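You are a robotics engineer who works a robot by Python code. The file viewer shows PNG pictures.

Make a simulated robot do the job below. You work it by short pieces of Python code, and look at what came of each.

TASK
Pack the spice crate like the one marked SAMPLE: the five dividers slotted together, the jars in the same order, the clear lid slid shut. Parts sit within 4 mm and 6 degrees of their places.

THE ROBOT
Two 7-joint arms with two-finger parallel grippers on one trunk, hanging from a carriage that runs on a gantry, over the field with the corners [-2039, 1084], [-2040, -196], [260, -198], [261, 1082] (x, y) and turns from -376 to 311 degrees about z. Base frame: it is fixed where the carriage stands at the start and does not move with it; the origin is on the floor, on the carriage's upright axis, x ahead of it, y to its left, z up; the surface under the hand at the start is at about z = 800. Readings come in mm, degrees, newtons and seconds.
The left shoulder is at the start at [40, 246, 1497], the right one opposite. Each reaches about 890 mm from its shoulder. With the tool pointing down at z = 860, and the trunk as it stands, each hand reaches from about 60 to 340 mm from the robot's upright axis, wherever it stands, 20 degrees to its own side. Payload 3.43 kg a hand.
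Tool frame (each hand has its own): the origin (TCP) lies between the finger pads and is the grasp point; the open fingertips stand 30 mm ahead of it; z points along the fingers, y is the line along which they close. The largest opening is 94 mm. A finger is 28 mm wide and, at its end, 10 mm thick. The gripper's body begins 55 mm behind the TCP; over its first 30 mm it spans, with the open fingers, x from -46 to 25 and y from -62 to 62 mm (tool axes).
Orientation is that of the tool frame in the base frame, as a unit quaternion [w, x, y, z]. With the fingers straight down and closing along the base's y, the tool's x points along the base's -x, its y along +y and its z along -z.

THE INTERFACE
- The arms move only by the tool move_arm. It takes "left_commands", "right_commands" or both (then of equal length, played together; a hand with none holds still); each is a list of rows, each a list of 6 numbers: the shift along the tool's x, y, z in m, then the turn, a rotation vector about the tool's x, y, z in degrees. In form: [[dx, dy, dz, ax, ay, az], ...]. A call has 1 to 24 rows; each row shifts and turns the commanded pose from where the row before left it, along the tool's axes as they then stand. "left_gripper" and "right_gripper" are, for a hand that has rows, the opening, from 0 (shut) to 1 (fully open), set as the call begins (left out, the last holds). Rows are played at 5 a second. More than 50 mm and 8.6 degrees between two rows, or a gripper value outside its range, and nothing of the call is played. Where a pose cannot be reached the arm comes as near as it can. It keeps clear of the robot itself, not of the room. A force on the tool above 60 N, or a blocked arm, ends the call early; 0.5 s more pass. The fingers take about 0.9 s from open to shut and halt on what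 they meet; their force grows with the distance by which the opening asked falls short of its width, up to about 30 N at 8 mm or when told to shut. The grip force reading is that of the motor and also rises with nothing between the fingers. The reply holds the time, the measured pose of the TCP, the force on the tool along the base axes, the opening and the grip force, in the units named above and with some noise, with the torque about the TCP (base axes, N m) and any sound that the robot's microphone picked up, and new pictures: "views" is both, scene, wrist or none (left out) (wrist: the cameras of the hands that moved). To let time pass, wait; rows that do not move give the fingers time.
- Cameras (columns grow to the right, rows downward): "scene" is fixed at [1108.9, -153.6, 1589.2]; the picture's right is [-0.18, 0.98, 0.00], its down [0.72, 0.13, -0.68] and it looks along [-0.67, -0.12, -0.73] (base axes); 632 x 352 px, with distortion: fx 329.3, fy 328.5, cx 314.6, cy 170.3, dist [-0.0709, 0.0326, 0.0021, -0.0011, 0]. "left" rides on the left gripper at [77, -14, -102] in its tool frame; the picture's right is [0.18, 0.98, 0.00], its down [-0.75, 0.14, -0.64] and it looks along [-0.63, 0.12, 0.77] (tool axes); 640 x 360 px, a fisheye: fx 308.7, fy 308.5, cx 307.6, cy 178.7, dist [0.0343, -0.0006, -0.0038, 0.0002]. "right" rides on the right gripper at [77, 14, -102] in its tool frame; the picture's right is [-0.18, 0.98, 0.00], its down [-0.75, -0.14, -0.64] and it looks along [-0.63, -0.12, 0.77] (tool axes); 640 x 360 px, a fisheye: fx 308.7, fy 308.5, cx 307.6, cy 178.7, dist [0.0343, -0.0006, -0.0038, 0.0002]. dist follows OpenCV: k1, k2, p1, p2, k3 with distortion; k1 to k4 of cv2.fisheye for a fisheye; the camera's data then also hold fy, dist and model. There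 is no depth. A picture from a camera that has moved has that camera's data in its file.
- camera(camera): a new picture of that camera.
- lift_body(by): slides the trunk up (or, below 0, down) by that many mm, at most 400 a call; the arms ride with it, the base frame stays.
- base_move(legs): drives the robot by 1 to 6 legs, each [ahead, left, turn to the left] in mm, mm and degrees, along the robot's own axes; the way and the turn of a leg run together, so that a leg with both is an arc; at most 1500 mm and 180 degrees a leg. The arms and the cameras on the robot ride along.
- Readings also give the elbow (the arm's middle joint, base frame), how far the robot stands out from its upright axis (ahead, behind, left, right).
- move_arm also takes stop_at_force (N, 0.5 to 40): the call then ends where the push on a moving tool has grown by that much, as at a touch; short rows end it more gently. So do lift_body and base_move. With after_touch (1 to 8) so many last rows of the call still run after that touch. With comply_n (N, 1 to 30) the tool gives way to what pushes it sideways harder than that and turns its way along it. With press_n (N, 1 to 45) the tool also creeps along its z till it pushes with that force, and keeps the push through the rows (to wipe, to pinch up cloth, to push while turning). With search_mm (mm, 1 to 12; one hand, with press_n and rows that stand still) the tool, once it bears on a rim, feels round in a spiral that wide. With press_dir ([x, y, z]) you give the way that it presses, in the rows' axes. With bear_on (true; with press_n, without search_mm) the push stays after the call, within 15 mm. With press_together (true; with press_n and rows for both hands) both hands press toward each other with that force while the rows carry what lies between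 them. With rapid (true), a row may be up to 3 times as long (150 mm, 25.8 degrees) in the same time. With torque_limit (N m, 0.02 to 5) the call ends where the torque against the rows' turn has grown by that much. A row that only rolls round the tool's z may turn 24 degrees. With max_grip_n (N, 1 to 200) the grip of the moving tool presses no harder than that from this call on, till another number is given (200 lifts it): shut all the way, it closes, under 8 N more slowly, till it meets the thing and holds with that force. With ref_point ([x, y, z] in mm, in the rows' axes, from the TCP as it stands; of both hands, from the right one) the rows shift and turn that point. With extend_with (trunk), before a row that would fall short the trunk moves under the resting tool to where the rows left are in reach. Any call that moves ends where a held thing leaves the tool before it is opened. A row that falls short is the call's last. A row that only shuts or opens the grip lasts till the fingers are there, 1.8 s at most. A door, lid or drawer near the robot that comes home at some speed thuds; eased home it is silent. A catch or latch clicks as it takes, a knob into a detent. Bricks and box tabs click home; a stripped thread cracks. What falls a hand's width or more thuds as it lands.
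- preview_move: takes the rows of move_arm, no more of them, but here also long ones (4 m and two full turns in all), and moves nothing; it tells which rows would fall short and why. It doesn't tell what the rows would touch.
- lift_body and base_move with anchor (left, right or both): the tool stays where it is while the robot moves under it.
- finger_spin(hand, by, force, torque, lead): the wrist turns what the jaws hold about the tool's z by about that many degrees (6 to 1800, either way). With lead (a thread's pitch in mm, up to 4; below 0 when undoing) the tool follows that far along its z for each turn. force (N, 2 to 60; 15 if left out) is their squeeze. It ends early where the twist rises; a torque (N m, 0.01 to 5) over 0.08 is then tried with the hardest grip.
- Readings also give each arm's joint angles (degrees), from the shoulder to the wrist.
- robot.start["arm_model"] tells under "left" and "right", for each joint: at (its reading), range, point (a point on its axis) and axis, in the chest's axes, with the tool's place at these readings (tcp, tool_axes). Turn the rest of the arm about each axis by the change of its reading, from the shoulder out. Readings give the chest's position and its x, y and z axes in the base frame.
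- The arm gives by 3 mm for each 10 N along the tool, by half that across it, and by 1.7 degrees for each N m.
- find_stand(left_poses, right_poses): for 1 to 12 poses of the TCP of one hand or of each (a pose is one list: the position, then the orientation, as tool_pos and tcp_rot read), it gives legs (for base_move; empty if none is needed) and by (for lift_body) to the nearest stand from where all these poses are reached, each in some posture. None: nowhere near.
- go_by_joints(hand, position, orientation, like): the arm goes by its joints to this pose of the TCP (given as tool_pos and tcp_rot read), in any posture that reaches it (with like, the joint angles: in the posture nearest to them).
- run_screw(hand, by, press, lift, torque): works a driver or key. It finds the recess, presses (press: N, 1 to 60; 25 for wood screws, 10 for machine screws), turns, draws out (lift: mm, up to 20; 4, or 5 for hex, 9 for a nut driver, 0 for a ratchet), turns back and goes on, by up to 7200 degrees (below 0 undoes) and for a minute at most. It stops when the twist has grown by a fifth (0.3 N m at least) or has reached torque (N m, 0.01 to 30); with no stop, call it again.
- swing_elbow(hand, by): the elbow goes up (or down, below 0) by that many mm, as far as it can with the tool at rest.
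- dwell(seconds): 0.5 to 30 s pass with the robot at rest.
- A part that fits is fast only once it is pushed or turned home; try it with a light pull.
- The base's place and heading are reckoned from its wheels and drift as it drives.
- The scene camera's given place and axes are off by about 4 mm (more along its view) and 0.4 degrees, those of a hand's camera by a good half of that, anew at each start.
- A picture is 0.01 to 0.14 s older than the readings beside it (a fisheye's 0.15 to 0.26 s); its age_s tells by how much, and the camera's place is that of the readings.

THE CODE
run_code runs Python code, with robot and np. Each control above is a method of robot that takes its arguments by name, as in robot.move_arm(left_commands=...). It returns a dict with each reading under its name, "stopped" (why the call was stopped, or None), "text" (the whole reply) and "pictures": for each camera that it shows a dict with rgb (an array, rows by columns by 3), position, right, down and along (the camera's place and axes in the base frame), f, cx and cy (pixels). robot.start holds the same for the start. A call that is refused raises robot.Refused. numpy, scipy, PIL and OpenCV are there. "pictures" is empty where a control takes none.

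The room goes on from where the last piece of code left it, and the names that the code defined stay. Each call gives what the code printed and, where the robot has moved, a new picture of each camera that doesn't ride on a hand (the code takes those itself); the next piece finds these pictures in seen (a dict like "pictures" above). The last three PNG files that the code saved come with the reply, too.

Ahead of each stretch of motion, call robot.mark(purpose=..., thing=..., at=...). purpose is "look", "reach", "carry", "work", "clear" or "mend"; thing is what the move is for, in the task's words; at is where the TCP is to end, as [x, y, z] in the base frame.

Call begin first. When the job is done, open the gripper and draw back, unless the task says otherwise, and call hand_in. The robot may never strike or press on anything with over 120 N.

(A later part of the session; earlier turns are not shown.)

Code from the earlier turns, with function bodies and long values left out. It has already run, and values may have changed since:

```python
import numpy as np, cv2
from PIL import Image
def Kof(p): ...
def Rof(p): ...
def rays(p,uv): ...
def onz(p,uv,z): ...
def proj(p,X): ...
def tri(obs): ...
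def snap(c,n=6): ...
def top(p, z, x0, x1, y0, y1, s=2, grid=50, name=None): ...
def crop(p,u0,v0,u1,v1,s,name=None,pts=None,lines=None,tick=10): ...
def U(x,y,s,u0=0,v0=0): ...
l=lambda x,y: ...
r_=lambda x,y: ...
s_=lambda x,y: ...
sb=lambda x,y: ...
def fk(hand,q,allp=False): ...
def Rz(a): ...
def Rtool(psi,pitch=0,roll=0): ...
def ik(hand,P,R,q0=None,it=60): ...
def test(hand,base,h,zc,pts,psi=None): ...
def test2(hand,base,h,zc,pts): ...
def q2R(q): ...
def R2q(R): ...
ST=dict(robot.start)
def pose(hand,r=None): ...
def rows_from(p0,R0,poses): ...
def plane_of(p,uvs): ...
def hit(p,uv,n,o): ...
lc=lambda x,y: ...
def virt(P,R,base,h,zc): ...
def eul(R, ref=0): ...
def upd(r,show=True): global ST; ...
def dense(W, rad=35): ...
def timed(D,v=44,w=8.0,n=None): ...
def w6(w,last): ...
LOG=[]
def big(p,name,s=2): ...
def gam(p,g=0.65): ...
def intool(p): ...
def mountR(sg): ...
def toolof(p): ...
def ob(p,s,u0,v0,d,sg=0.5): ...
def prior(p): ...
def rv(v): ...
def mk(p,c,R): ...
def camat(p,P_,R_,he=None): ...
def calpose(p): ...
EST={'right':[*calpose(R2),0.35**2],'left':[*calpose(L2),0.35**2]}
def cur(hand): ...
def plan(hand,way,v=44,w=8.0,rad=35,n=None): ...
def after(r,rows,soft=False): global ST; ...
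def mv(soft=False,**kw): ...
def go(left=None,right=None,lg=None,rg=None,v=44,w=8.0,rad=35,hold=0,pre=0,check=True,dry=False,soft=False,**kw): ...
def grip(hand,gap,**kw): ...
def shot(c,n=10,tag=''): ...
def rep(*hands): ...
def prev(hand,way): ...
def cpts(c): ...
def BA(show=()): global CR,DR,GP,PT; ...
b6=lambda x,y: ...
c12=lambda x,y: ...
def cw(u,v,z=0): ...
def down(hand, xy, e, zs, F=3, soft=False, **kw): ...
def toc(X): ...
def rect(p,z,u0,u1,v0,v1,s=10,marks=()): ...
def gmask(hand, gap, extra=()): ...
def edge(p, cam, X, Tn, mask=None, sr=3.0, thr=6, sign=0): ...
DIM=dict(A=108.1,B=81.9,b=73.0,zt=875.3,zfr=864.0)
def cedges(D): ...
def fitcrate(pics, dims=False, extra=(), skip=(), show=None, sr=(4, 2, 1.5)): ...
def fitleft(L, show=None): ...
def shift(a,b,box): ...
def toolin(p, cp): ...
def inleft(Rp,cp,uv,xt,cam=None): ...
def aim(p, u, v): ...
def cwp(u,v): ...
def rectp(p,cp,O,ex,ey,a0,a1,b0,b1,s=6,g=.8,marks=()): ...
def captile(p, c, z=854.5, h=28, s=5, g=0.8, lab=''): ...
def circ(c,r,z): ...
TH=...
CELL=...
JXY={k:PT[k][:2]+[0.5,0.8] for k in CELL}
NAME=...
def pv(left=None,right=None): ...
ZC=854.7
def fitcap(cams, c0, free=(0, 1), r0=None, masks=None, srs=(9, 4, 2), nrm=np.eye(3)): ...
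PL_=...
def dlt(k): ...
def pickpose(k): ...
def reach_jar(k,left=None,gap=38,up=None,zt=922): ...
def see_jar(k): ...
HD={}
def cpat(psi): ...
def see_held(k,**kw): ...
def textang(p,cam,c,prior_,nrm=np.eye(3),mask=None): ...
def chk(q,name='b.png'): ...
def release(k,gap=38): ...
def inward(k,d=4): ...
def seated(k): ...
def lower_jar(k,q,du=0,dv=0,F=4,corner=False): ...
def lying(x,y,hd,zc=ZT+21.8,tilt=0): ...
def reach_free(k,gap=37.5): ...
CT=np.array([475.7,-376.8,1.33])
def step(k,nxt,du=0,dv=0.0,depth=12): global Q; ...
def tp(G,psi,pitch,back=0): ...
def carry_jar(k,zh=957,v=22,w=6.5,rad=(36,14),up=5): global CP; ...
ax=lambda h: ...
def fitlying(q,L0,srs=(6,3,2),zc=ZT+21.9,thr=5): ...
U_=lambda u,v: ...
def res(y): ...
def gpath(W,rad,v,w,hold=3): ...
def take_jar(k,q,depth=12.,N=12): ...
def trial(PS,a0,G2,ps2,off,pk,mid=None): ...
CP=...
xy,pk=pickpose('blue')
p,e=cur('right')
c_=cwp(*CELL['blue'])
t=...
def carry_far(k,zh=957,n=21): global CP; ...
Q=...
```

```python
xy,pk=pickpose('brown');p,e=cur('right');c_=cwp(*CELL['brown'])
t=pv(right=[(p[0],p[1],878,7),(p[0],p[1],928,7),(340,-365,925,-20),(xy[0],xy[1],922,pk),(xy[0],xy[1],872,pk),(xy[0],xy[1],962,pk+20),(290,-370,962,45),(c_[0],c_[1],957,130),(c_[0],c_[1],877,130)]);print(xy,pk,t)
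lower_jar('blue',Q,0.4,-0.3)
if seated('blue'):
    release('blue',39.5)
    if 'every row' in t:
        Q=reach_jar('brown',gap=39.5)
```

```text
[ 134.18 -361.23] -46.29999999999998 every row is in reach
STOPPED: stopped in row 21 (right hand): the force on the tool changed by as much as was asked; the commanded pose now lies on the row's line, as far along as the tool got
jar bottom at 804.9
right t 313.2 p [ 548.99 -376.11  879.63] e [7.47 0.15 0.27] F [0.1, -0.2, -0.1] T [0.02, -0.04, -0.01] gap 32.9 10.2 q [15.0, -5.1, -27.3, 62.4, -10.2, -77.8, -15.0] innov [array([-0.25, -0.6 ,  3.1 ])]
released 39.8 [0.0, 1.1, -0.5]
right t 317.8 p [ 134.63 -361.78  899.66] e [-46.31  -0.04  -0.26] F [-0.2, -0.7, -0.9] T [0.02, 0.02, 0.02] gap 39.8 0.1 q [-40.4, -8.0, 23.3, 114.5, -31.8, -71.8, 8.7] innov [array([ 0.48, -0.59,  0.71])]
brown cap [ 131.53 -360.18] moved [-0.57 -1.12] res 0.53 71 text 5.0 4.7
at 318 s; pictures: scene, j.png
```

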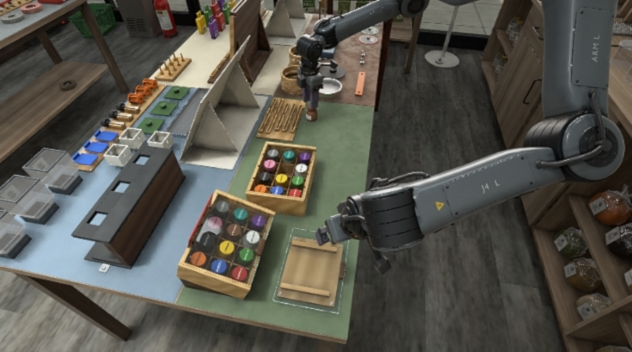

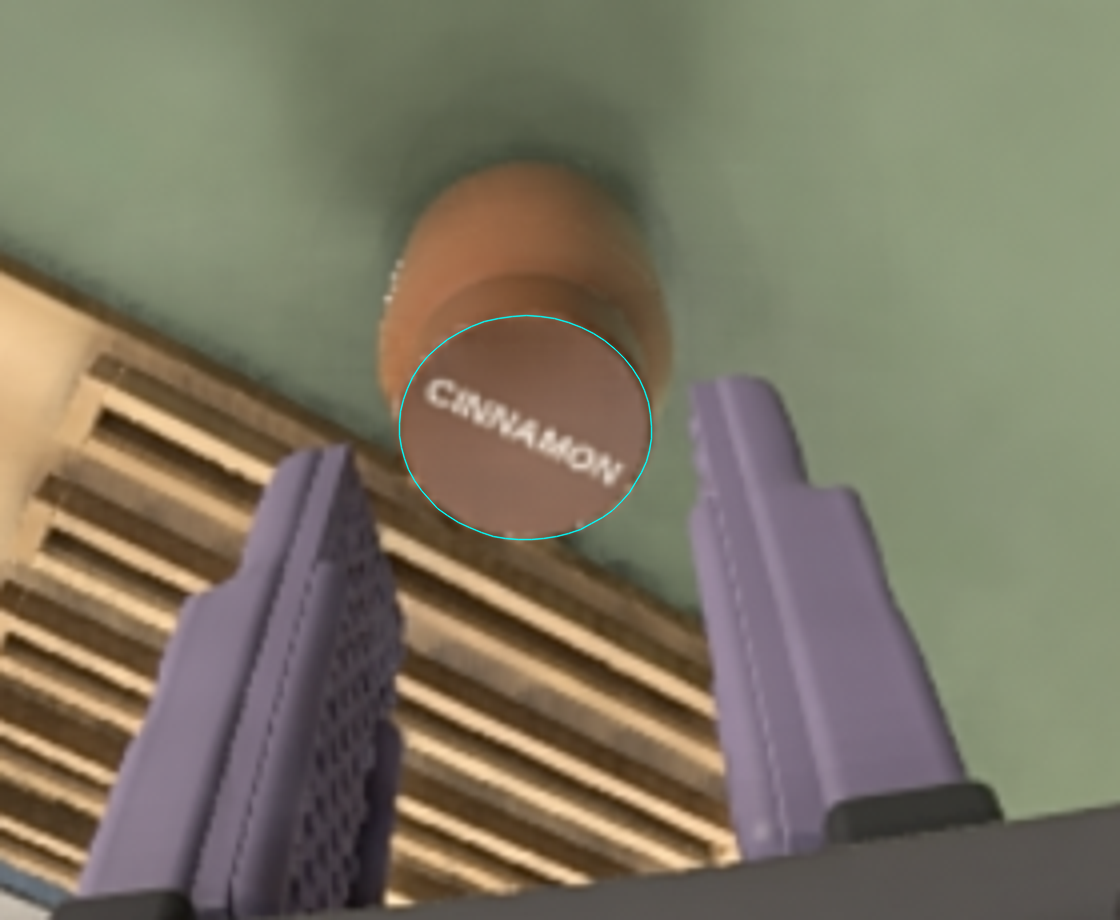

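```python
k='brown';PL_[k]=(133,1.0)
JXY[k]=Q['cap'][:2].copy();TH[k]=Q['ang'];xy,pk=pickpose(k);p,e=cur('right');print(xy,pk)
z=ZC-12+30
P=[(np.r_[xy,zz],Rtool(pk)) for zz in (p[2]-3,p[2]-9,z+6,z)]
mv(right_commands=rows_from(*EST['right'][:2],P),right_gripper=44/94)
grip('right',0,max_grip_n=12);rep('right')
HD[k]=dict(z=EST['right'][0][2]-ZC,turn=TH[k]-cur('right')[1][0])
if 31.5<ST['right_finger_gap']<34.2 and ST['right_grasp_force']>8:
    ps_,x0=PL_[k];ps_=ps_+CT[2];CP=cpat(ps_);xy=cwp(*CELL[k])-(Rtool(ps_)@[x0,0,0])[:2];p,e=cur('right');zh=957;n=24
    robot.mark(purpose='carry',thing=NAME[k]+' jar',at=[xy[0],xy[1],879])
    D=dense([np.r_[p,e],[p[0],p[1],zh+5,e[0],0,0],[xy[0],xy[1],zh+5,ps_,0,0],[xy[0],xy[1],zh,ps_,0,0]],[40,14])
    s=np.r_[0,np.cumsum(np.linalg.norm(np.diff(D,axis=0)[:,:3],axis=1)+1e-9)]
    wts=np.interp(np.arange(n),[0,2,n-5,n-1],[.45,1,1,.3]);t=np.cumsum(wts)/wts.sum()*s[-1]
    T=np.stack([np.interp(t,s,D[:,j]) for j in range(6)],1)
    wr=np.interp(np.arange(n),[0,2,n-3,n-1],[.1,1,1,.35]);T[:,3]=e[0]+(ps_-e[0])*np.cumsum(wr)/wr.sum()
    rows=rows_from(*EST['right'][:2],[(q[:3],Rtool(*q[3:])) for q in T])
    R_=np.array(rows);print('max step',np.linalg.norm(R_[:,:3],axis=1).max()*1000,np.linalg.norm(R_[:,3:],axis=1).max())
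    tx=robot.preview_move(right_commands=rows)['text'];print(tx)
    if 'every row' in tx:
        r=mv(right_commands=rows)
        if not r['stopped']:
            after(robot.dwell(seconds=0.5),{},True);rep('right')
            Q=see_held(k);chk(Q)
```

```text
[ 132.27 -360.85] -42.040971783706624
right t 320.1 p [ 132.2  -359.88  871.81] e [-42.18   0.14  -0.09] F [-0.7, -0.6, 0.1] T [-0.01, 0.0, 0.01] gap 33.2 11.3 q [-40.9, -2.3, 18.2, 109.5, -27.2, -67.5, 7.0] innov [array([-0.04,  0.53, -0.49])]
max step 18.464936603003903 8.143399075263918
every row is in reach
right t 327.8 p [ 448.16 -374.67  957.7 ] e [134.1    0.12   0.15] F [0.1, -0.5, -0.9] T [0.0, -0.02, 0.03] gap 33.2 9.8 q [54.9, 26.1, -92.1, 90.0, -70.3, -31.2, -30.2] innov [array([-0.99,  0.84,  0.82])]
brown in hand [ 0.2  -2.65 17.11] res 0.51 37 text 47.1 47.1
t 327.8 crate [ 474.9  -375.79    1.52   -0.9    -0.03   -0.02] sd [0.19 0.16 0.05] tool in crate [-26.7    1.83 956.8 ] [132.58   0.16   0.14] {'L': (22, -0.04), 'R': (17, 0.03), 'Bo': (12, -0.16), 'Bi': (12, -0.0), 'Fo': (36, 0.11), 'Fi': (32, -0.05), 'Eo': (6, 0.37)}
at 328 s; pictures: scene, a.png, j.png, b.png
```

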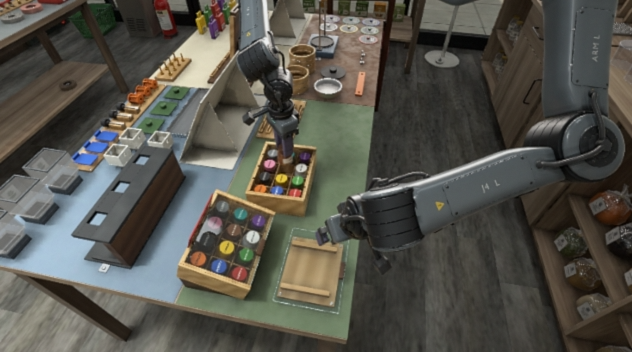

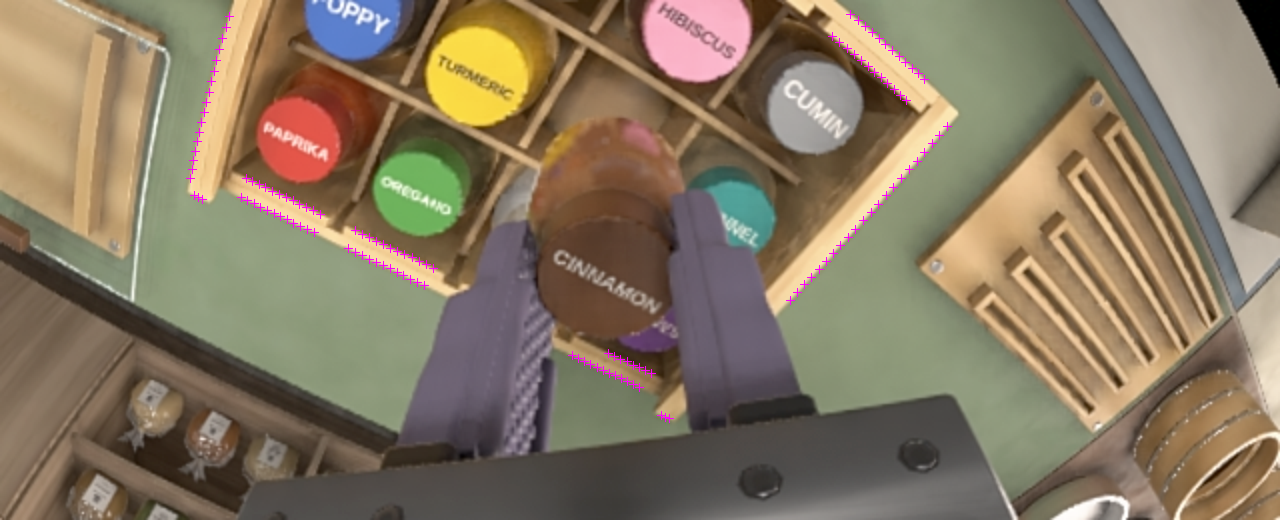

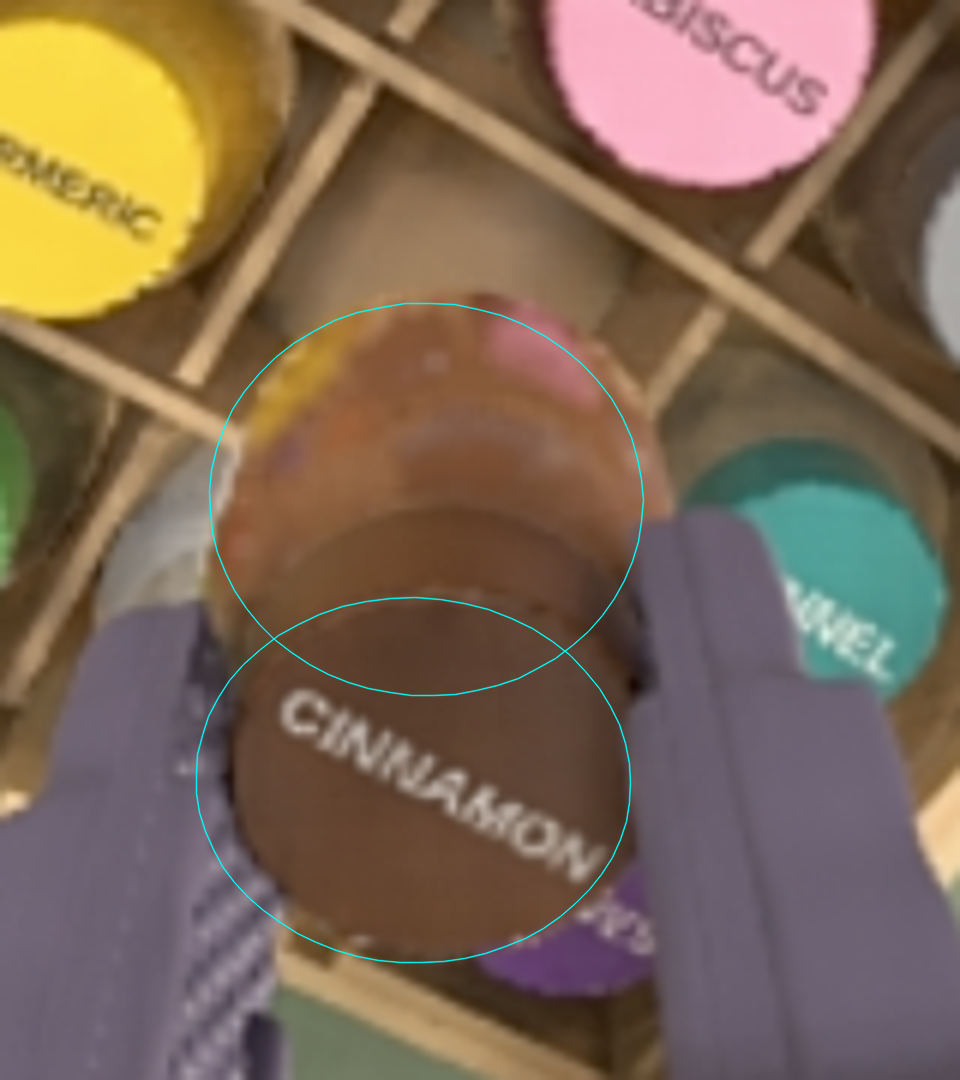

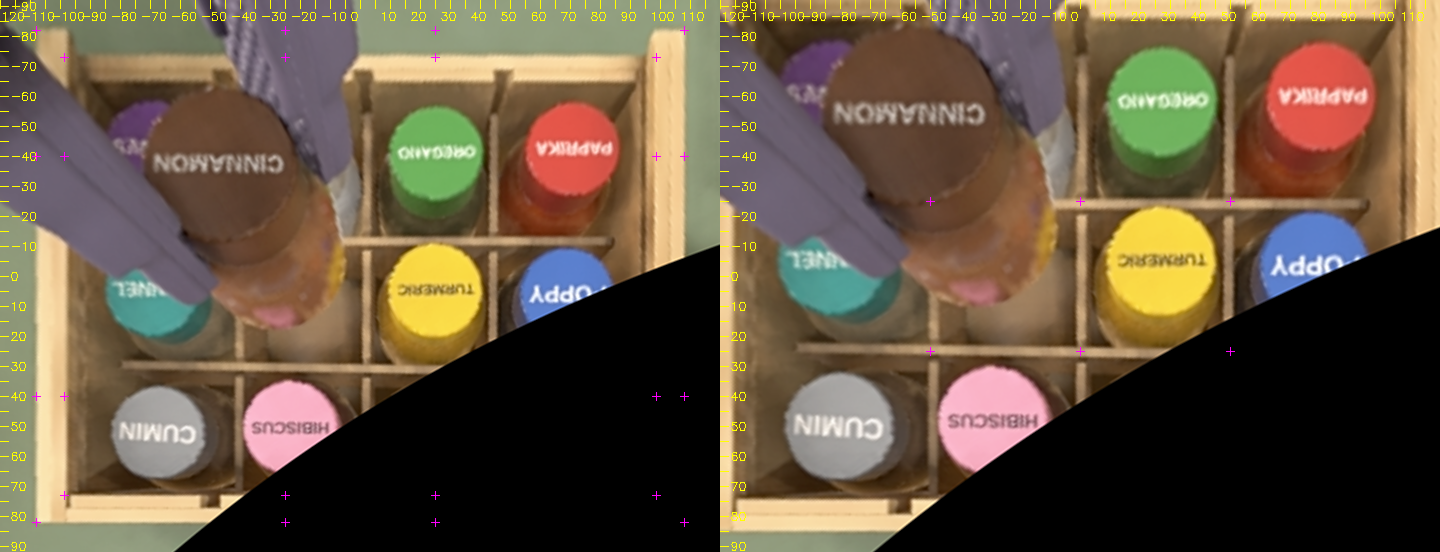

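```python
p,e=cur('right')
RW=[(p[0],p[1],932,e[0]),(345,-280,935,40,-15,0),(300,-218,885,-22,-44,0),(300,-218,859.5,-26,-50,0)]
LWY=[(742,-165,882,-180,0,0)]
t=pv(right=[(p[0],p[1],877,e[0])]+RW,left=[(724,-170,985,-150,-25,0),(730,-168,950,-160,-16,0)]+LWY);print(t)
lower_jar('brown',Q,0.5,-0.3)
if seated('brown'):
    release('brown',39.5)
    Q=shot('right',8);big(gam(Q,.8),'r.png')
```

```text
every row is in reach
STOPPED: stopped in row 21 (right hand): the force on the tool changed by as much as was asked; the commanded pose now lies on the row's line, as far along as the tool got
jar bottom at 805.8
right t 332.6 p [ 450.25 -376.84  878.58] e [134.43  -0.19  -0.14] F [0.1, -0.3, 0.9] T [0.02, -0.04, 0.03] gap 33.2 10.8 q [49.9, 21.2, -96.1, 75.1, -58.3, -30.1, -42.3] innov [array([-0.02, -0.25,  3.98])]
released 39.2 [-0.6, -0.8, 1.3]
at 333 s; pictures: scene, r.png
```

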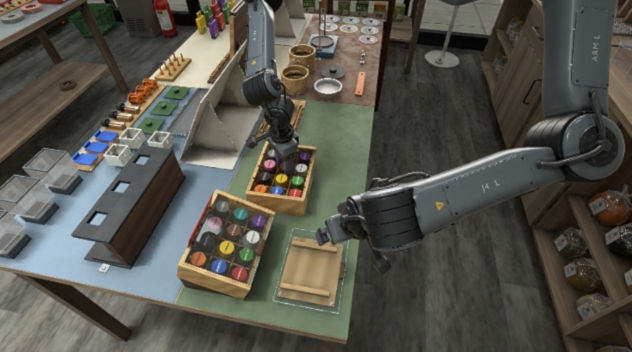

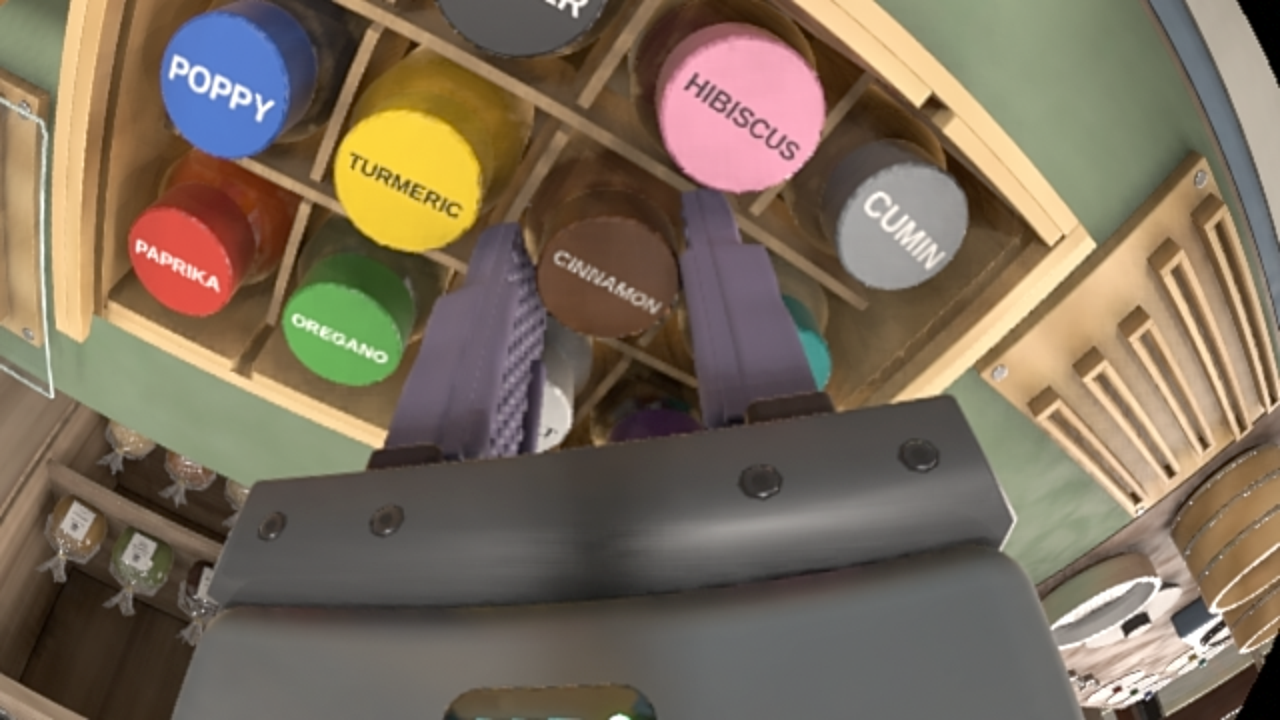

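```python
p,e=cur('right')
robot.mark(purpose='clear',thing='cinnamon jar',at=[p[0],p[1],920])
go(right=[(p[0],p[1],920,e[0])],v=20)
robot.mark(purpose='reach',thing='clear lid',at=[742,-165,851])
RW=[(345,-275,940,42,-14,0),(300,-218,885,-20,-44,0),(300,-218,859.5,-26,-50,0)]
print(len(plan('right',RW,44,8.3,[40,14])[0]))
go(right=RW,left=LWY,rg=94,lg=34,w=8.3,rad=[40,14],hold=0)
after(robot.dwell(seconds=0.5),{},True)
rep()
RO=shot('right',12);LP=shot('left',12)
big(gam(RO,.8),'r.png');big(gam(LP,.8),'l.png')
```

```text
23
left t 340.0 p [ 742.97 -164.09  881.65] e [-179.89    0.04    0.19] F [-0.8, 1.0, -1.2] T [0.01, 0.01, -0.01] gap 33.8 0.0 q [40.3, 34.4, -72.3, 68.6, -60.5, -30.6, -25.2] innov [array([ 1.37,  1.25, -0.43])]
right t 340.0 p [ 300.75 -218.6   860.1 ] e [-25.9  -50.11   0.04] F [0.1, 0.3, -0.1] T [0.01, 0.0, 0.02] gap 93.6 0.1 q [-13.7, 31.7, -81.8, 89.1, 53.7, -14.1, 27.0] innov [array([ 0.87, -0.69,  0.76])]
at 340 s; pictures: scene, r.png, l.png
```

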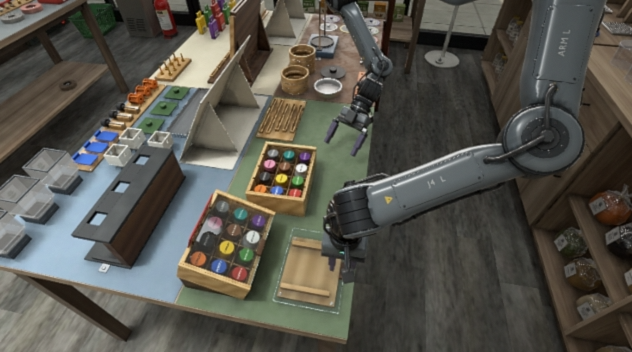

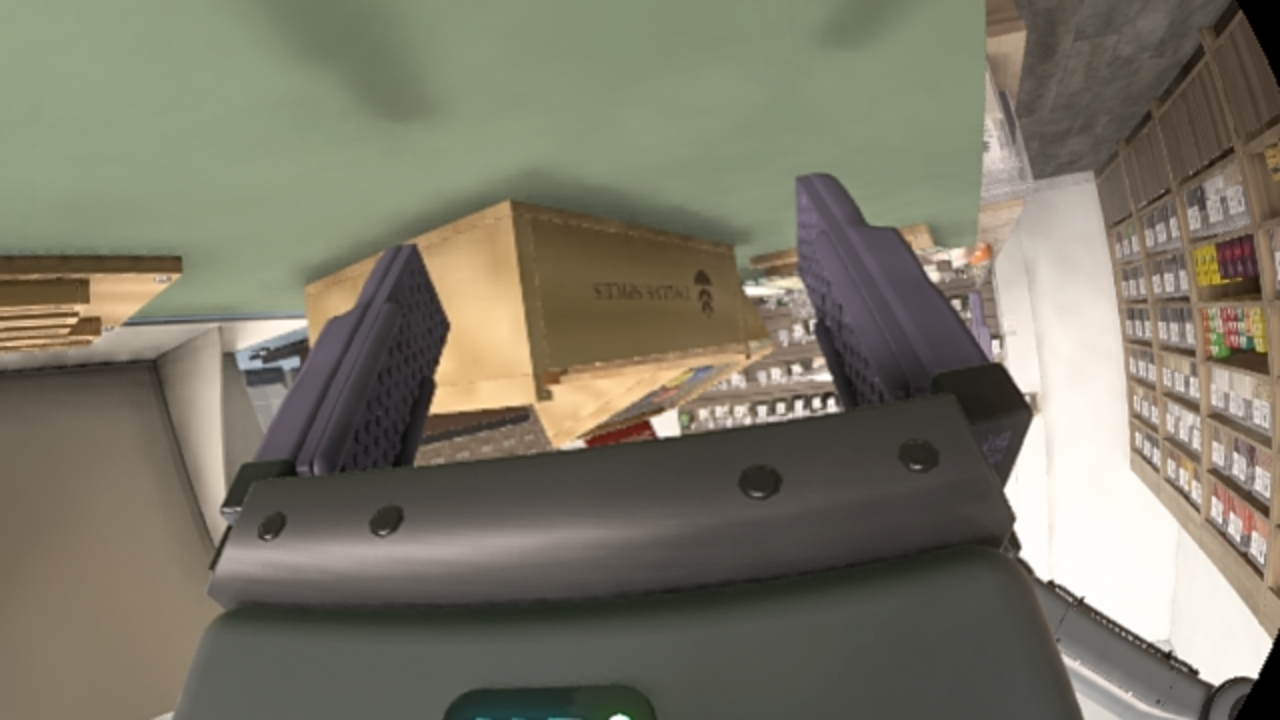

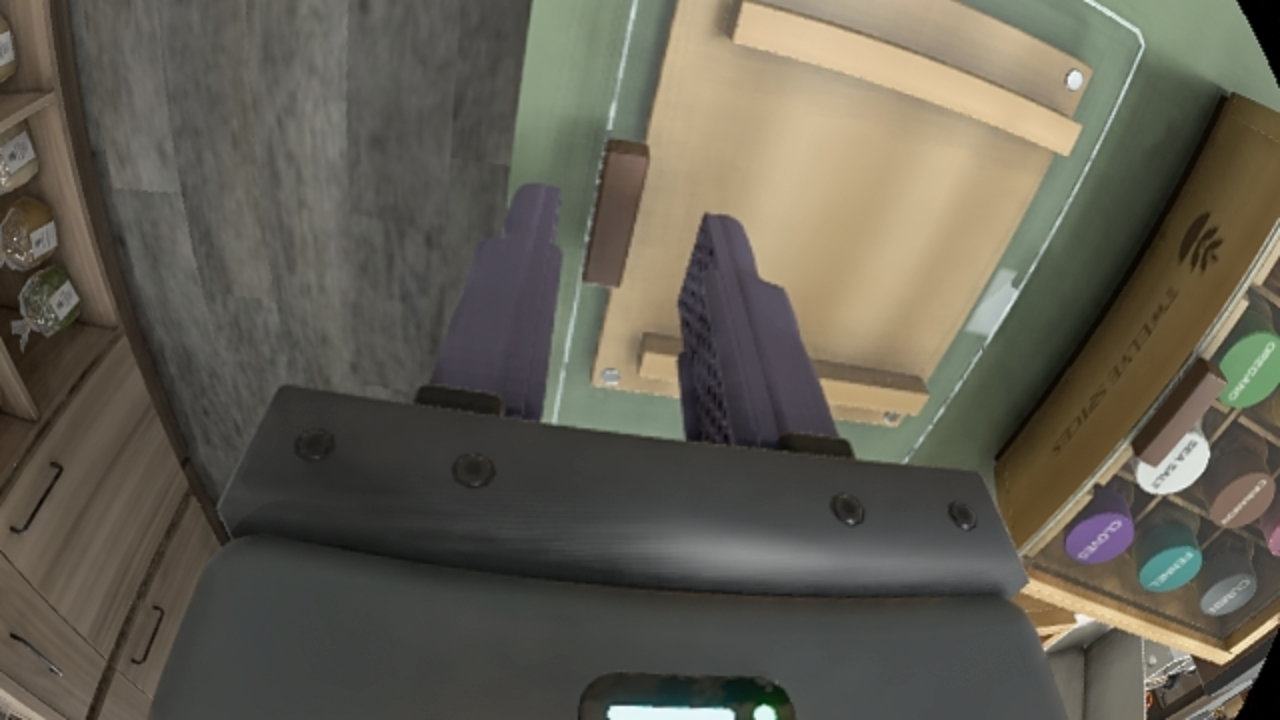

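```python
print(DIM); print({k:v for k,v in PT.items()})
crop(gam(LP,.8),260,50,370,170,9,'a.png',tick=5)
crop(gam(LP,.8),500,0,620,100,9,'b.png',tick=5)
crop(gam(RO,.8),250,150,400,220,9,'r.png',tick=5)
```

```text
{'A': 108.02509253577173, 'B': 81.89778765777102, 'b': 72.96758864646374, 'zt': 874.9446968027845, 'zfr': 863.8153164276941}
{'rs++': array([ 270.27, -408.12,  806.64]), 's1-': array([  78.35, -412.66,  844.71]), 's1+': array([ 231.2 , -412.26,  844.66]), 's2-': array([  79.37, -440.45,  845.04]), 's2+': array([ 231.35, -440.3 ,  844.54]), 's3-': array([  79.19, -468.76,  844.29]), 's3+': array([ 231.54, -468.72,  844.93]), 'l1-': array([  58.94, -497.09,  844.34]), 'l1+': array([ 252.7 , -496.91,  845.46]), 'l2-': array([  59.28, -525.16,  844.14]), 'rs+-': array([ 270.81, -529.78,  805.81]), 's1b': array([ 180.55, -412.96,  846.36]), 's2b': array([ 180.36, -441.01,  845.77]), 's1a': array([ 130.79, -413.19,  845.7 ]), 's2a': array([ 131.18, -441.36,  845.28]), 's3a': array([ 131.29, -469.  ,  845.74]), 's3b': array([ 180.53, -468.91,  845.93]), 'grey': array([ 388.13, -247.9 ,  855.91]), 'white': array([ 385.31, -169.06,  854.25]), 'yellow': array([ 537.69, -189.46,  853.93]), 'blue': array([  64.36, -281.15,  856.37]), 'orange': array([  51.91, -194.41,  854.46]), 'black': array([ 138.53, -201.62,  854.68]), 'brown': array([ 131.6 , -359.86,  855.11]), 'red': array([ 214.09, -329.  ,  855.12]), 'green': array([ 202.18, -223.9 ,  855.67]), 'teal': array([ 319.56, -384.46,  854.26]), 'purple': array([ 295.34, -251.87,  854.74]), 'pink': array([ 291.16, -176.95,  855.03]), 'ls-+': array([ 661.84, -177.71,  805.54]), 'ls--': array([ 660.92, -302.5 ,  806.22]), 'ls++': array([ 818.19, -177.41,  805.57]), 'lid--': array([ 638.84, -313.69,  818.06]), 'lid+-': array([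 843.23, -313.56,  818.65]), 'lid++': array([ 844.31, -158.43,  819.77]), 'lid-+': array([ 636.6 , -158.05,  817.51]), 'b++': array([ 584.96, -296.54,  798.69]), 'b+-': array([ 587.98, -460.26,  798.69]), 'b-+': array([ 368.8 , -300.53,  798.69]), 'b--': array([ 371.82, -464.26,  798.69]), 'c++': array([ 584.96, -296.54,  875.33]), 'c+-': array([ 587.98, -460.26,  875.33]), 'c-+': array([ 368.8 , -300.53,  875.33]), 'c--': array([ 371.82, -464.26,  875.33]), 'f1': array([ 427.11, -308.25,  864.04]), 'f2': array([ 477.04, -307.33,  864.04]), 'f3': array([ 526.97, -306.41,  864.04]), 'fb1': array([ 427.11, -308.25,  806.67]), 'fb2': array([ 477.04, -307.33,  806.67]), 'fb3': array([ 526.97, -306.41,  806.67]), 'fd1': array([ 427.04, -304.39,  864.04]), 'fd2': array([ 476.97, -303.47,  864.04]), 'fd3': array([ 526.9 , -302.55,  864.04]), 'g1': array([ 429.81, -454.39,  875.33]), 'g2': array([ 479.74, -453.47,  875.33]), 'g3': array([ 529.67, -452.54,  875.33]), 'gb1': array([ 429.81, -454.39,  806.67]), 'gb2': array([ 479.74, -453.47,  806.67]), 'gb3': array([ 529.67, -452.54,  806.67]), 'gd1': array([ 429.88, -458.25,  875.33]), 'gd2': array([ 479.81, -457.33,  875.33]), 'gd3': array([ 529.74, -456.4 ,  875.33]), 'ib++': array([ 573.96, -305.54,  806.67]), 'ib+-': array([ 576.66, -451.68,  806.67]), 'ib-+': array([ 380.12, -309.12,  806.67]), 'ib--': array([ 382.82, -455.26,  806.67]), 'it++': array([ 573.96, -305.54,  864.04]), 'it+-': array([ 576.66, -451.68,  875.33]), 'it-+': array([ 380.12, -309.12,  864.04]), 'it--': array([ 382.82, -455.26,  875.33])}
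at 340 s; pictures: a.png, b.png, r.png
```

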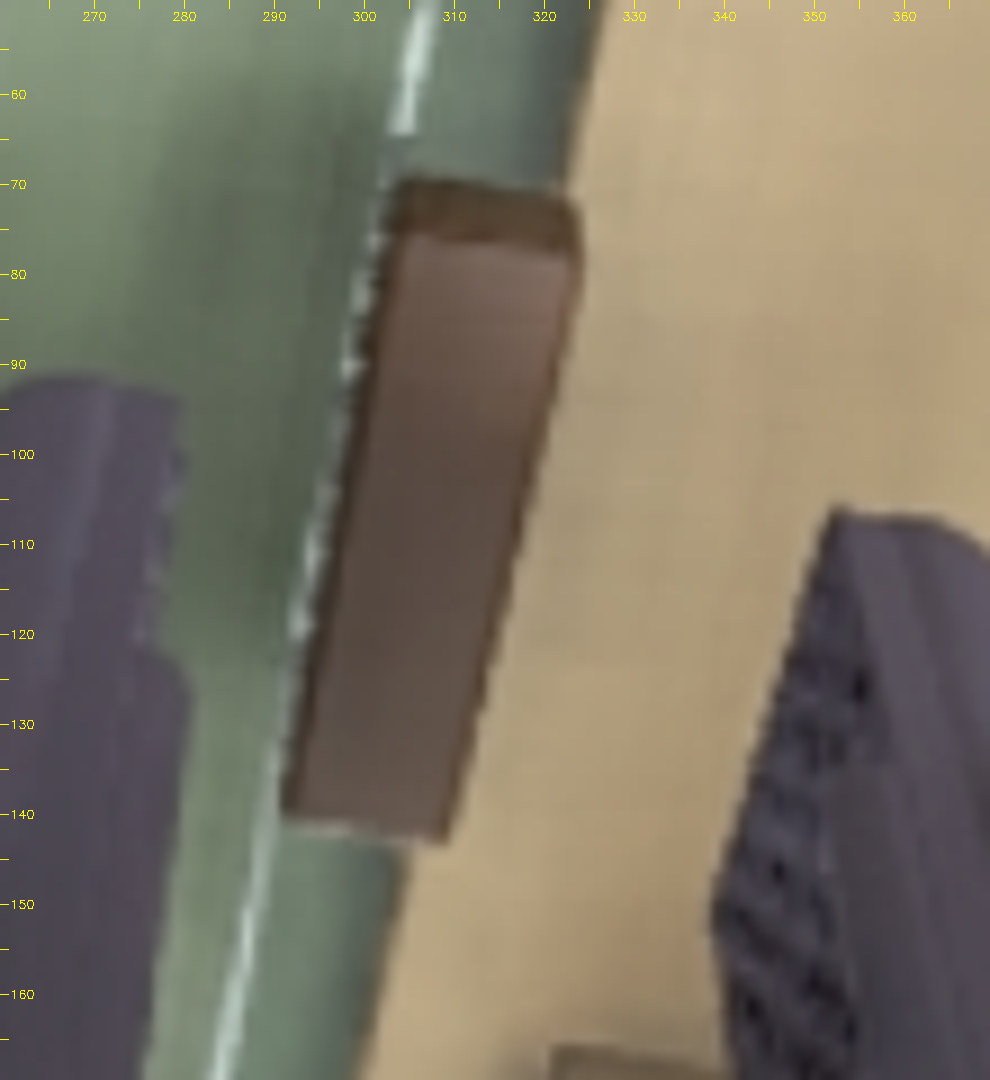

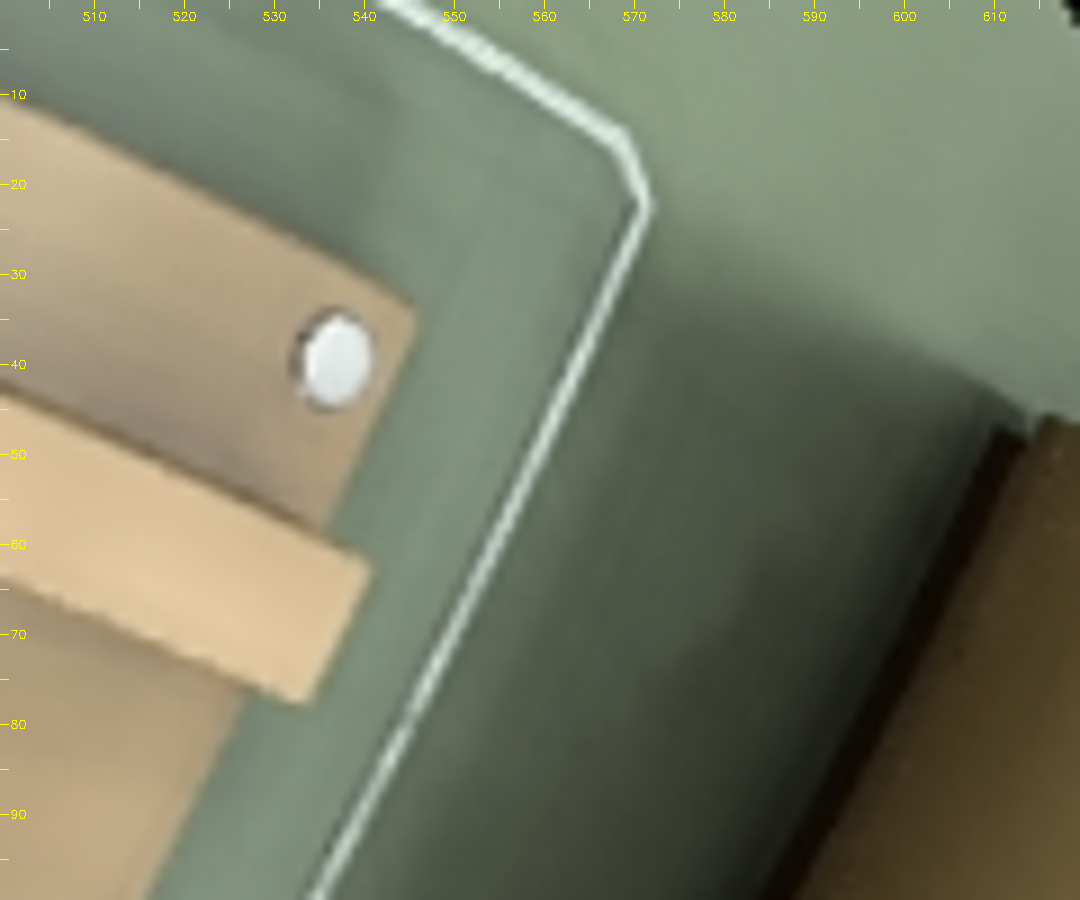

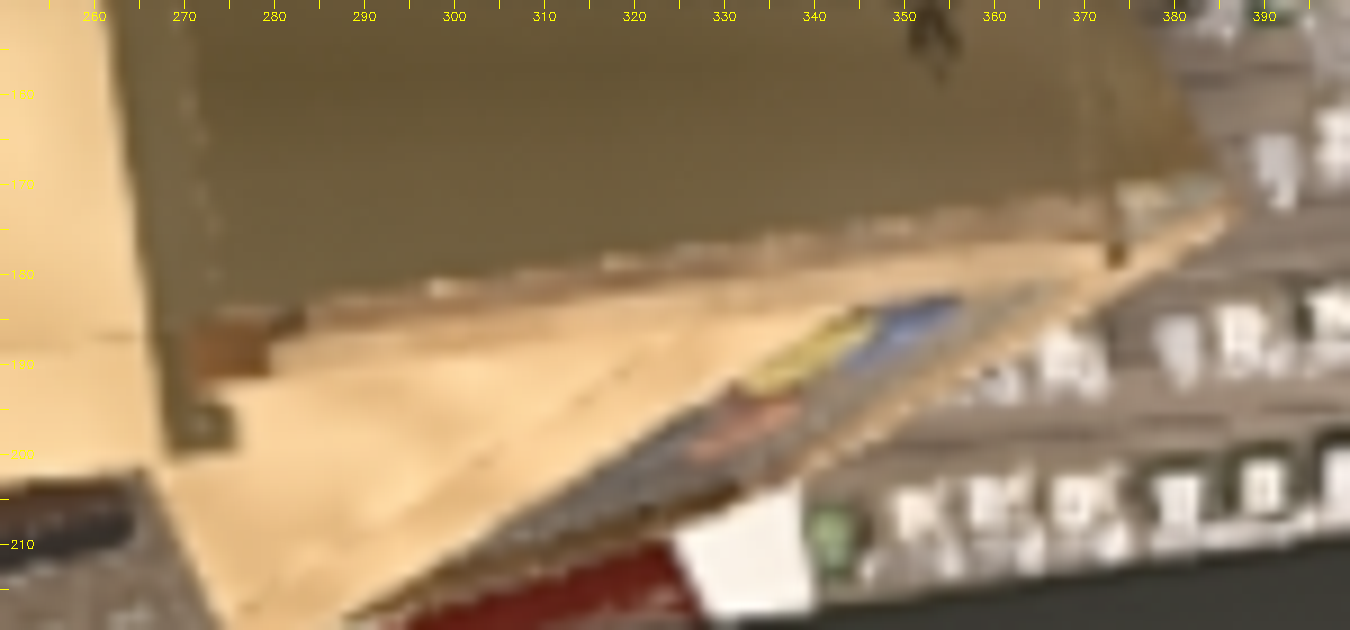

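```python
c=LP['cal']
for zl in (817,819,821):
    b=onz(c,np.array([(303.5,69.3),(322,71.0)]),zl)
    d=rays(c,np.array([(304,75.5),(323,77.5)]));o=np.array(c['position'])
    t=o+d*((b[:,0]-o[0])/d[:,0])[:,None]
    f=onz(c,np.array([(292.3,140.7),(309.2,143.3)]),t[:,2].mean())
    print(zl,'base',b[:,:2].round(1).tolist(),'top',t.round(1).tolist(),'far',f[:,:2].round(1).tolist())
    print('   lid',onz(c,np.array([(568.5,14.7),(571.3,22.3),(534.8,99.5),(543,0),(306,52),(284,169),(456,226)]),zl)[:,:2].round(1).tolist())
# earlier left pictures of the lid
ims=[]
for nm in ('L2','L6','L27'):
    q=globals()[nm];print(nm,q['t'],q['cal']['position'] if 'cal' in q else None)
print([ (i,q['t'],np.round(q['cal']['position'])) for i,q in enumerate(LOG) if q.get('hand')=='left' and 'cal' in q])
a=rectp(RO,(742,-165,0),(0,0,0),(0,1,0),(0,0,-1),-170,40,-900,-790,6);Image.fromarray(a).save('r.png')
```

```text
817 base [[758.0, -157.0], [759.0, -167.4]] top [[758.0, -157.4, 826.7], [759.0, -167.6, 827.2]] far [[715.6, -157.9], [715.6, -168.3]]
   lid [[841.9, -309.7], [838.5, -314.7], [778.8, -314.5], [841.1, -285.3], [768.4, -156.5], [685.1, -156.5], [650.4, -314.0]]
819 base [[758.7, -156.9], [759.7, -167.2]] top [[758.7, -157.3, 828.6], [759.7, -167.3, 829.1]] far [[716.8, -157.8], [716.9, -168.1]]
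   lid [[841.6, -307.8], [838.3, -312.7], [779.2, -312.5], [840.9, -283.6], [769.0, -156.4], [686.7, -156.4], [652.4, -312.0]]
821 base [[759.5, -156.8], [760.4, -167.0]] top [[759.5, -157.2, 830.5], [760.4, -167.1, 831.0]] far [[718.0, -157.7], [718.1, -167.9]]
   lid [[841.3, -305.9], [838.0, -310.8], [779.7, -310.5], [840.6, -282.0], [769.5, -156.3], [688.3, -156.3], [654.4, -310.0]]
L2 5.0 [ 486.84  -87.94 1037.36]
L6 12.4 [ 487.37  -88.48 1037.58]
L27 85.8 [ 812.37  -99.49 1046.54]
[(0, 0, array([ 313.,  -82., 1193.])), (3, 2.3, array([ 209.,  123., 1038.])), (7, 5.0, array([ 487.,  -88., 1037.])), (12, 12.4, array([ 487.,  -88., 1038.])), (14, 14.1, array([ 487.,  -88., 1038.])), (16, 16.9, array([ 488.,  -89., 1038.])), (18, 20.2, array([ 488.,  -89., 1038.])), (22, 29.2, array([ 488.,  -88., 1038.])), (24, 34.2, array([ 488.,  -89., 1038.])), (28, 44.4, array([ 488.,  -89., 1038.])), (31, 51.0, array([ 488.,  -89., 1038.])), (35, 60.0, array([ 487.,  -88., 1038.])), (37, 61.1, array([ 487.,  -88., 1038.])), (39, 66.5, array([ 488.,  -89., 1038.])), (43, 75.8, array([ 487.,  -88., 1038.])), (45, 80.9, array([ 488.,  -89., 1038.])), (47, 85.8, array([ 812.,  -99., 1047.])), (51, 99.8, array([ 812.,  -99., 1046.])), (80, 222.2, array([ 812., -100., 1047.])), (85, 248.6, array([ 812., -100., 1046.])), (87, 249.6, array([ 811., -100., 1046.])), (102, 340.0, array([ 817., -148.,  985.]))]
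at 340 s; pictures: r.png
```

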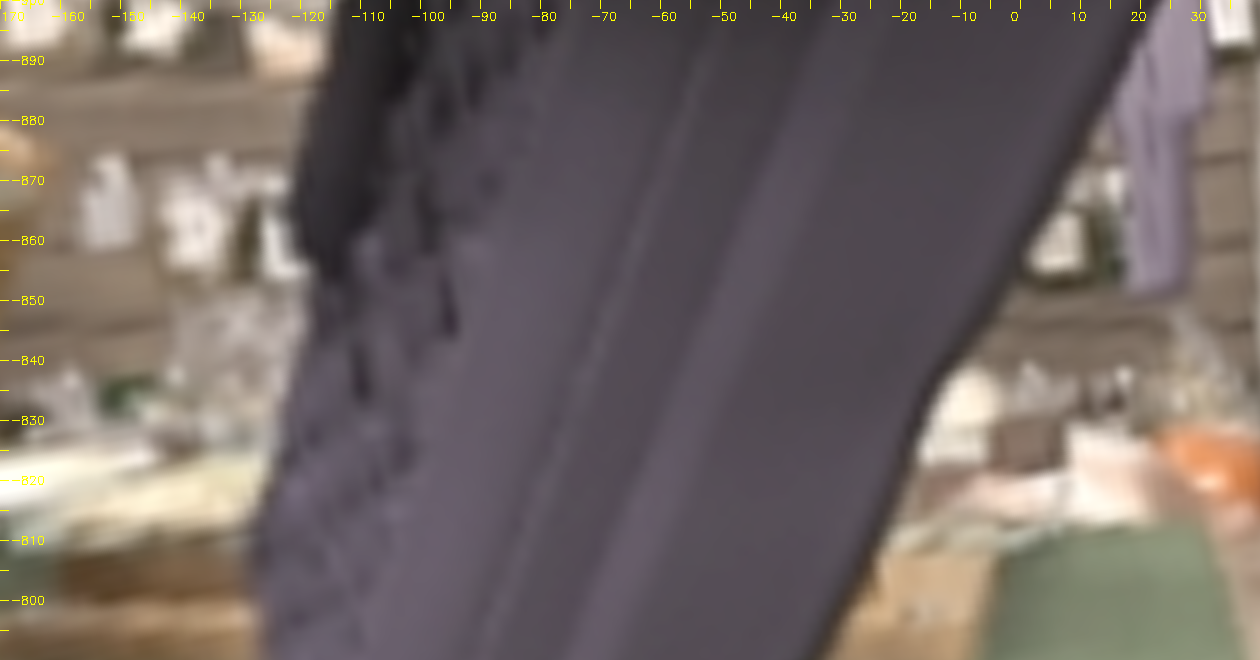

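```python
robot.mark(purpose='reach',thing='clear lid',at=[738.8,-162.5,851.5])
p,e=cur('left');xy=np.array([738.8,-162.5])
P=[(np.r_[p[:2]*.4+xy*.6,878],Rtool(-180))]+[(np.r_[xy,z],Rtool(-180)) for z in (873.5,868.6,863.7,859,855.5,853.3,851.8,850.5,849.2,848)]
rows=rows_from(*EST['left'][:2],P)+[[0,0,-0.0005,0,0,0]]
r=mv(left_commands=rows,left_gripper=30/94,stop_at_force=3.5,after_touch=1)
rep('left')
LG0=shot('left',10);crop(gam(LG0,.8),220,20,420,220,5,'a.png',tick=0)
RG0=shot('right',10)
Image.fromarray(rectp(RG0,(740,-165,0),(0,0,0),(0,1,0),(0,0,-1),-40,50,-880,-800,10)).save('r.png')
```

```text
left t 342.9 p [ 737.45 -162.57  854.21] e [-179.91    0.02   -0.33] F [0.2, -0.6, -0.3] T [0.03, 0.03, 0.01] gap 29.8 0.0 q [38.8, 32.4, -73.7, 64.3, -55.5, -29.5, -28.7] innov [array([-1.35, -0.07,  5.71])]
at 343 s; pictures: scene, a.png, r.png
```

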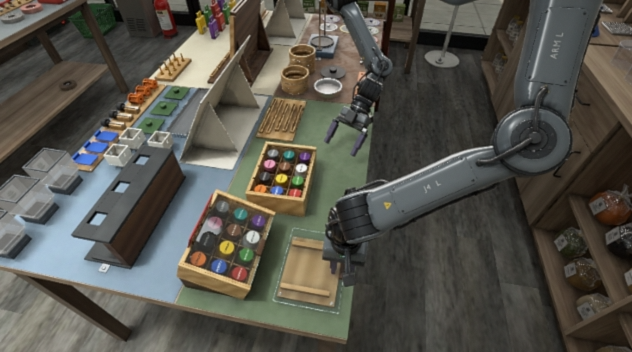

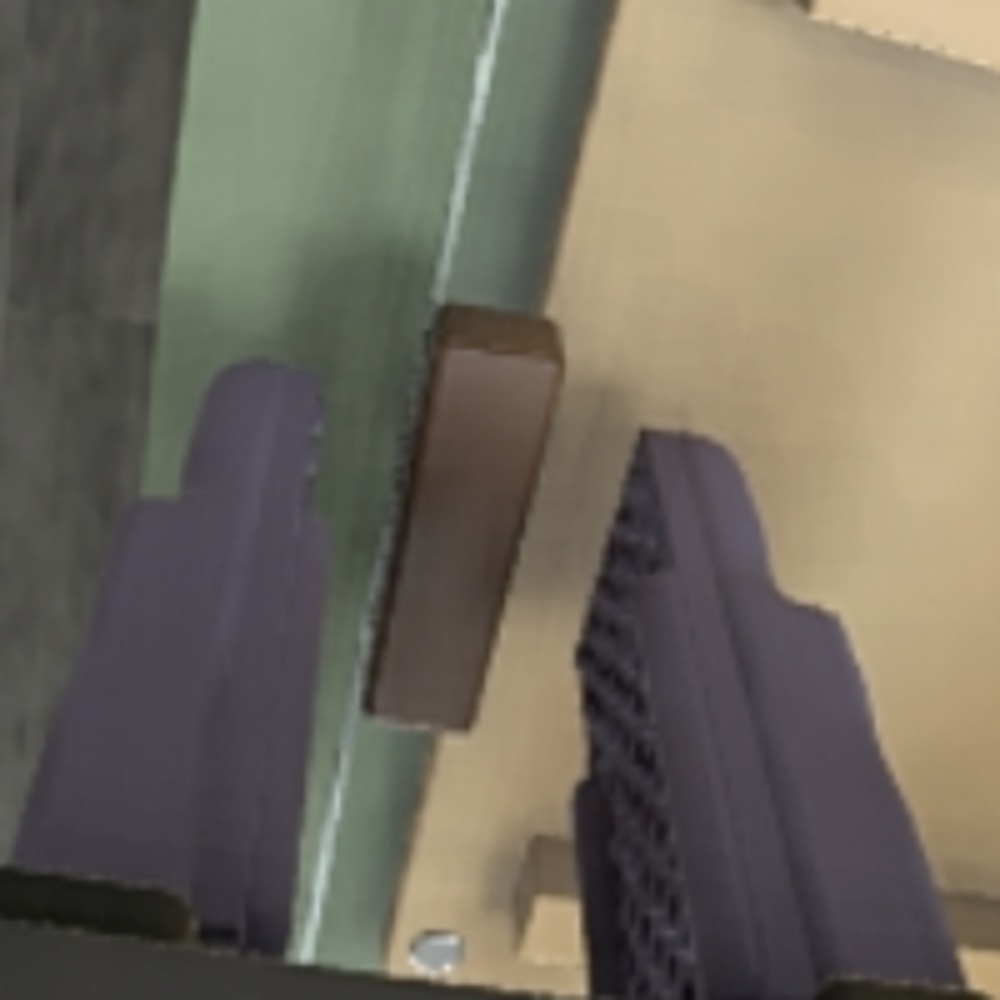

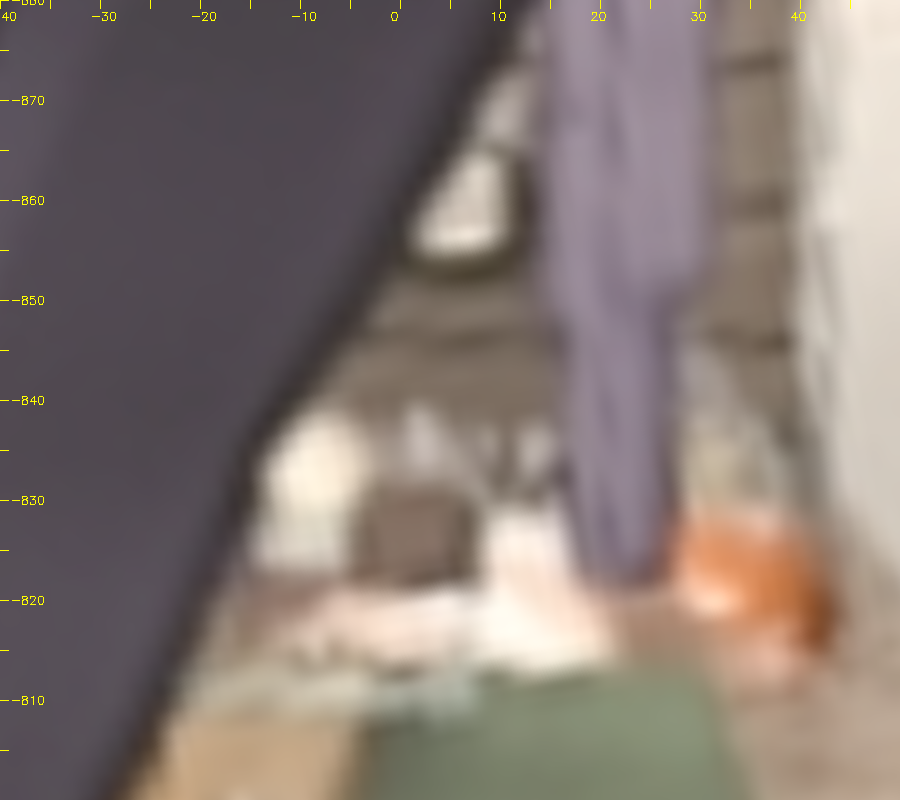

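```python
print(r['text'].splitlines()[-1])
grip('left',0,max_grip_n=20);rep('left')
LG1=shot('left',12)
p,e=cur('left');PG=p.copy();RG=EST['left'][1].copy()
robot.mark(purpose='carry',thing='clear lid',at=[470.3,-137,902])
r=mv(left_commands=rows_from(*EST['left'][:2],[(p+[0,0,d],Rtool(*e)) for d in (2.5,7,11,13)])+[[0.]*6]*4)
rep('left');print(r['left_mean force'] if 'left_mean force' in r else '')
LG2=shot('left',12);RG2=shot('right',10)
Image.fromarray(np.vstack([np.array(Image.fromarray(gam(q,.8)['rgb'][0:260,240:640]).resize((1000,650),Image.BICUBIC)) for q in (LG1,LG2)])).save('a.png')
crop(gam(RG2,.8),350,100,520,190,7,'r.png',tick=0)
```

```text
chest axes: [[0.7051, -0.7091, 0.0], [0.7091, 0.7051, 0.0], [0.0, 0.0, 1.0]]
left t 344.5 p [ 737.64 -162.72  854.18] e [-179.92    0.02   -0.33] F [-0.1, 0.2, 0.8] T [0.02, 0.04, -0.01] gap 11.5 18.1 q [38.9, 32.4, -73.7, 64.1, -55.5, -29.5, -28.8] innov [array([ 0.35, -0.29, -0.05])]
left t 346.2 p [ 737.74 -163.39  866.63] e [-179.86    0.03   -0.14] F [0.1, 0.1, -2.1] T [0.06, -0.03, 0.01] gap 11.4 17.4 q [39.3, 33.5, -73.0, 66.8, -57.6, -30.3, -27.0] innov [array([ 0.24, -1.47, -1.23])]
[0.19, 0.12, -1.0]
at 346 s; pictures: scene, a.png, r.png
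```

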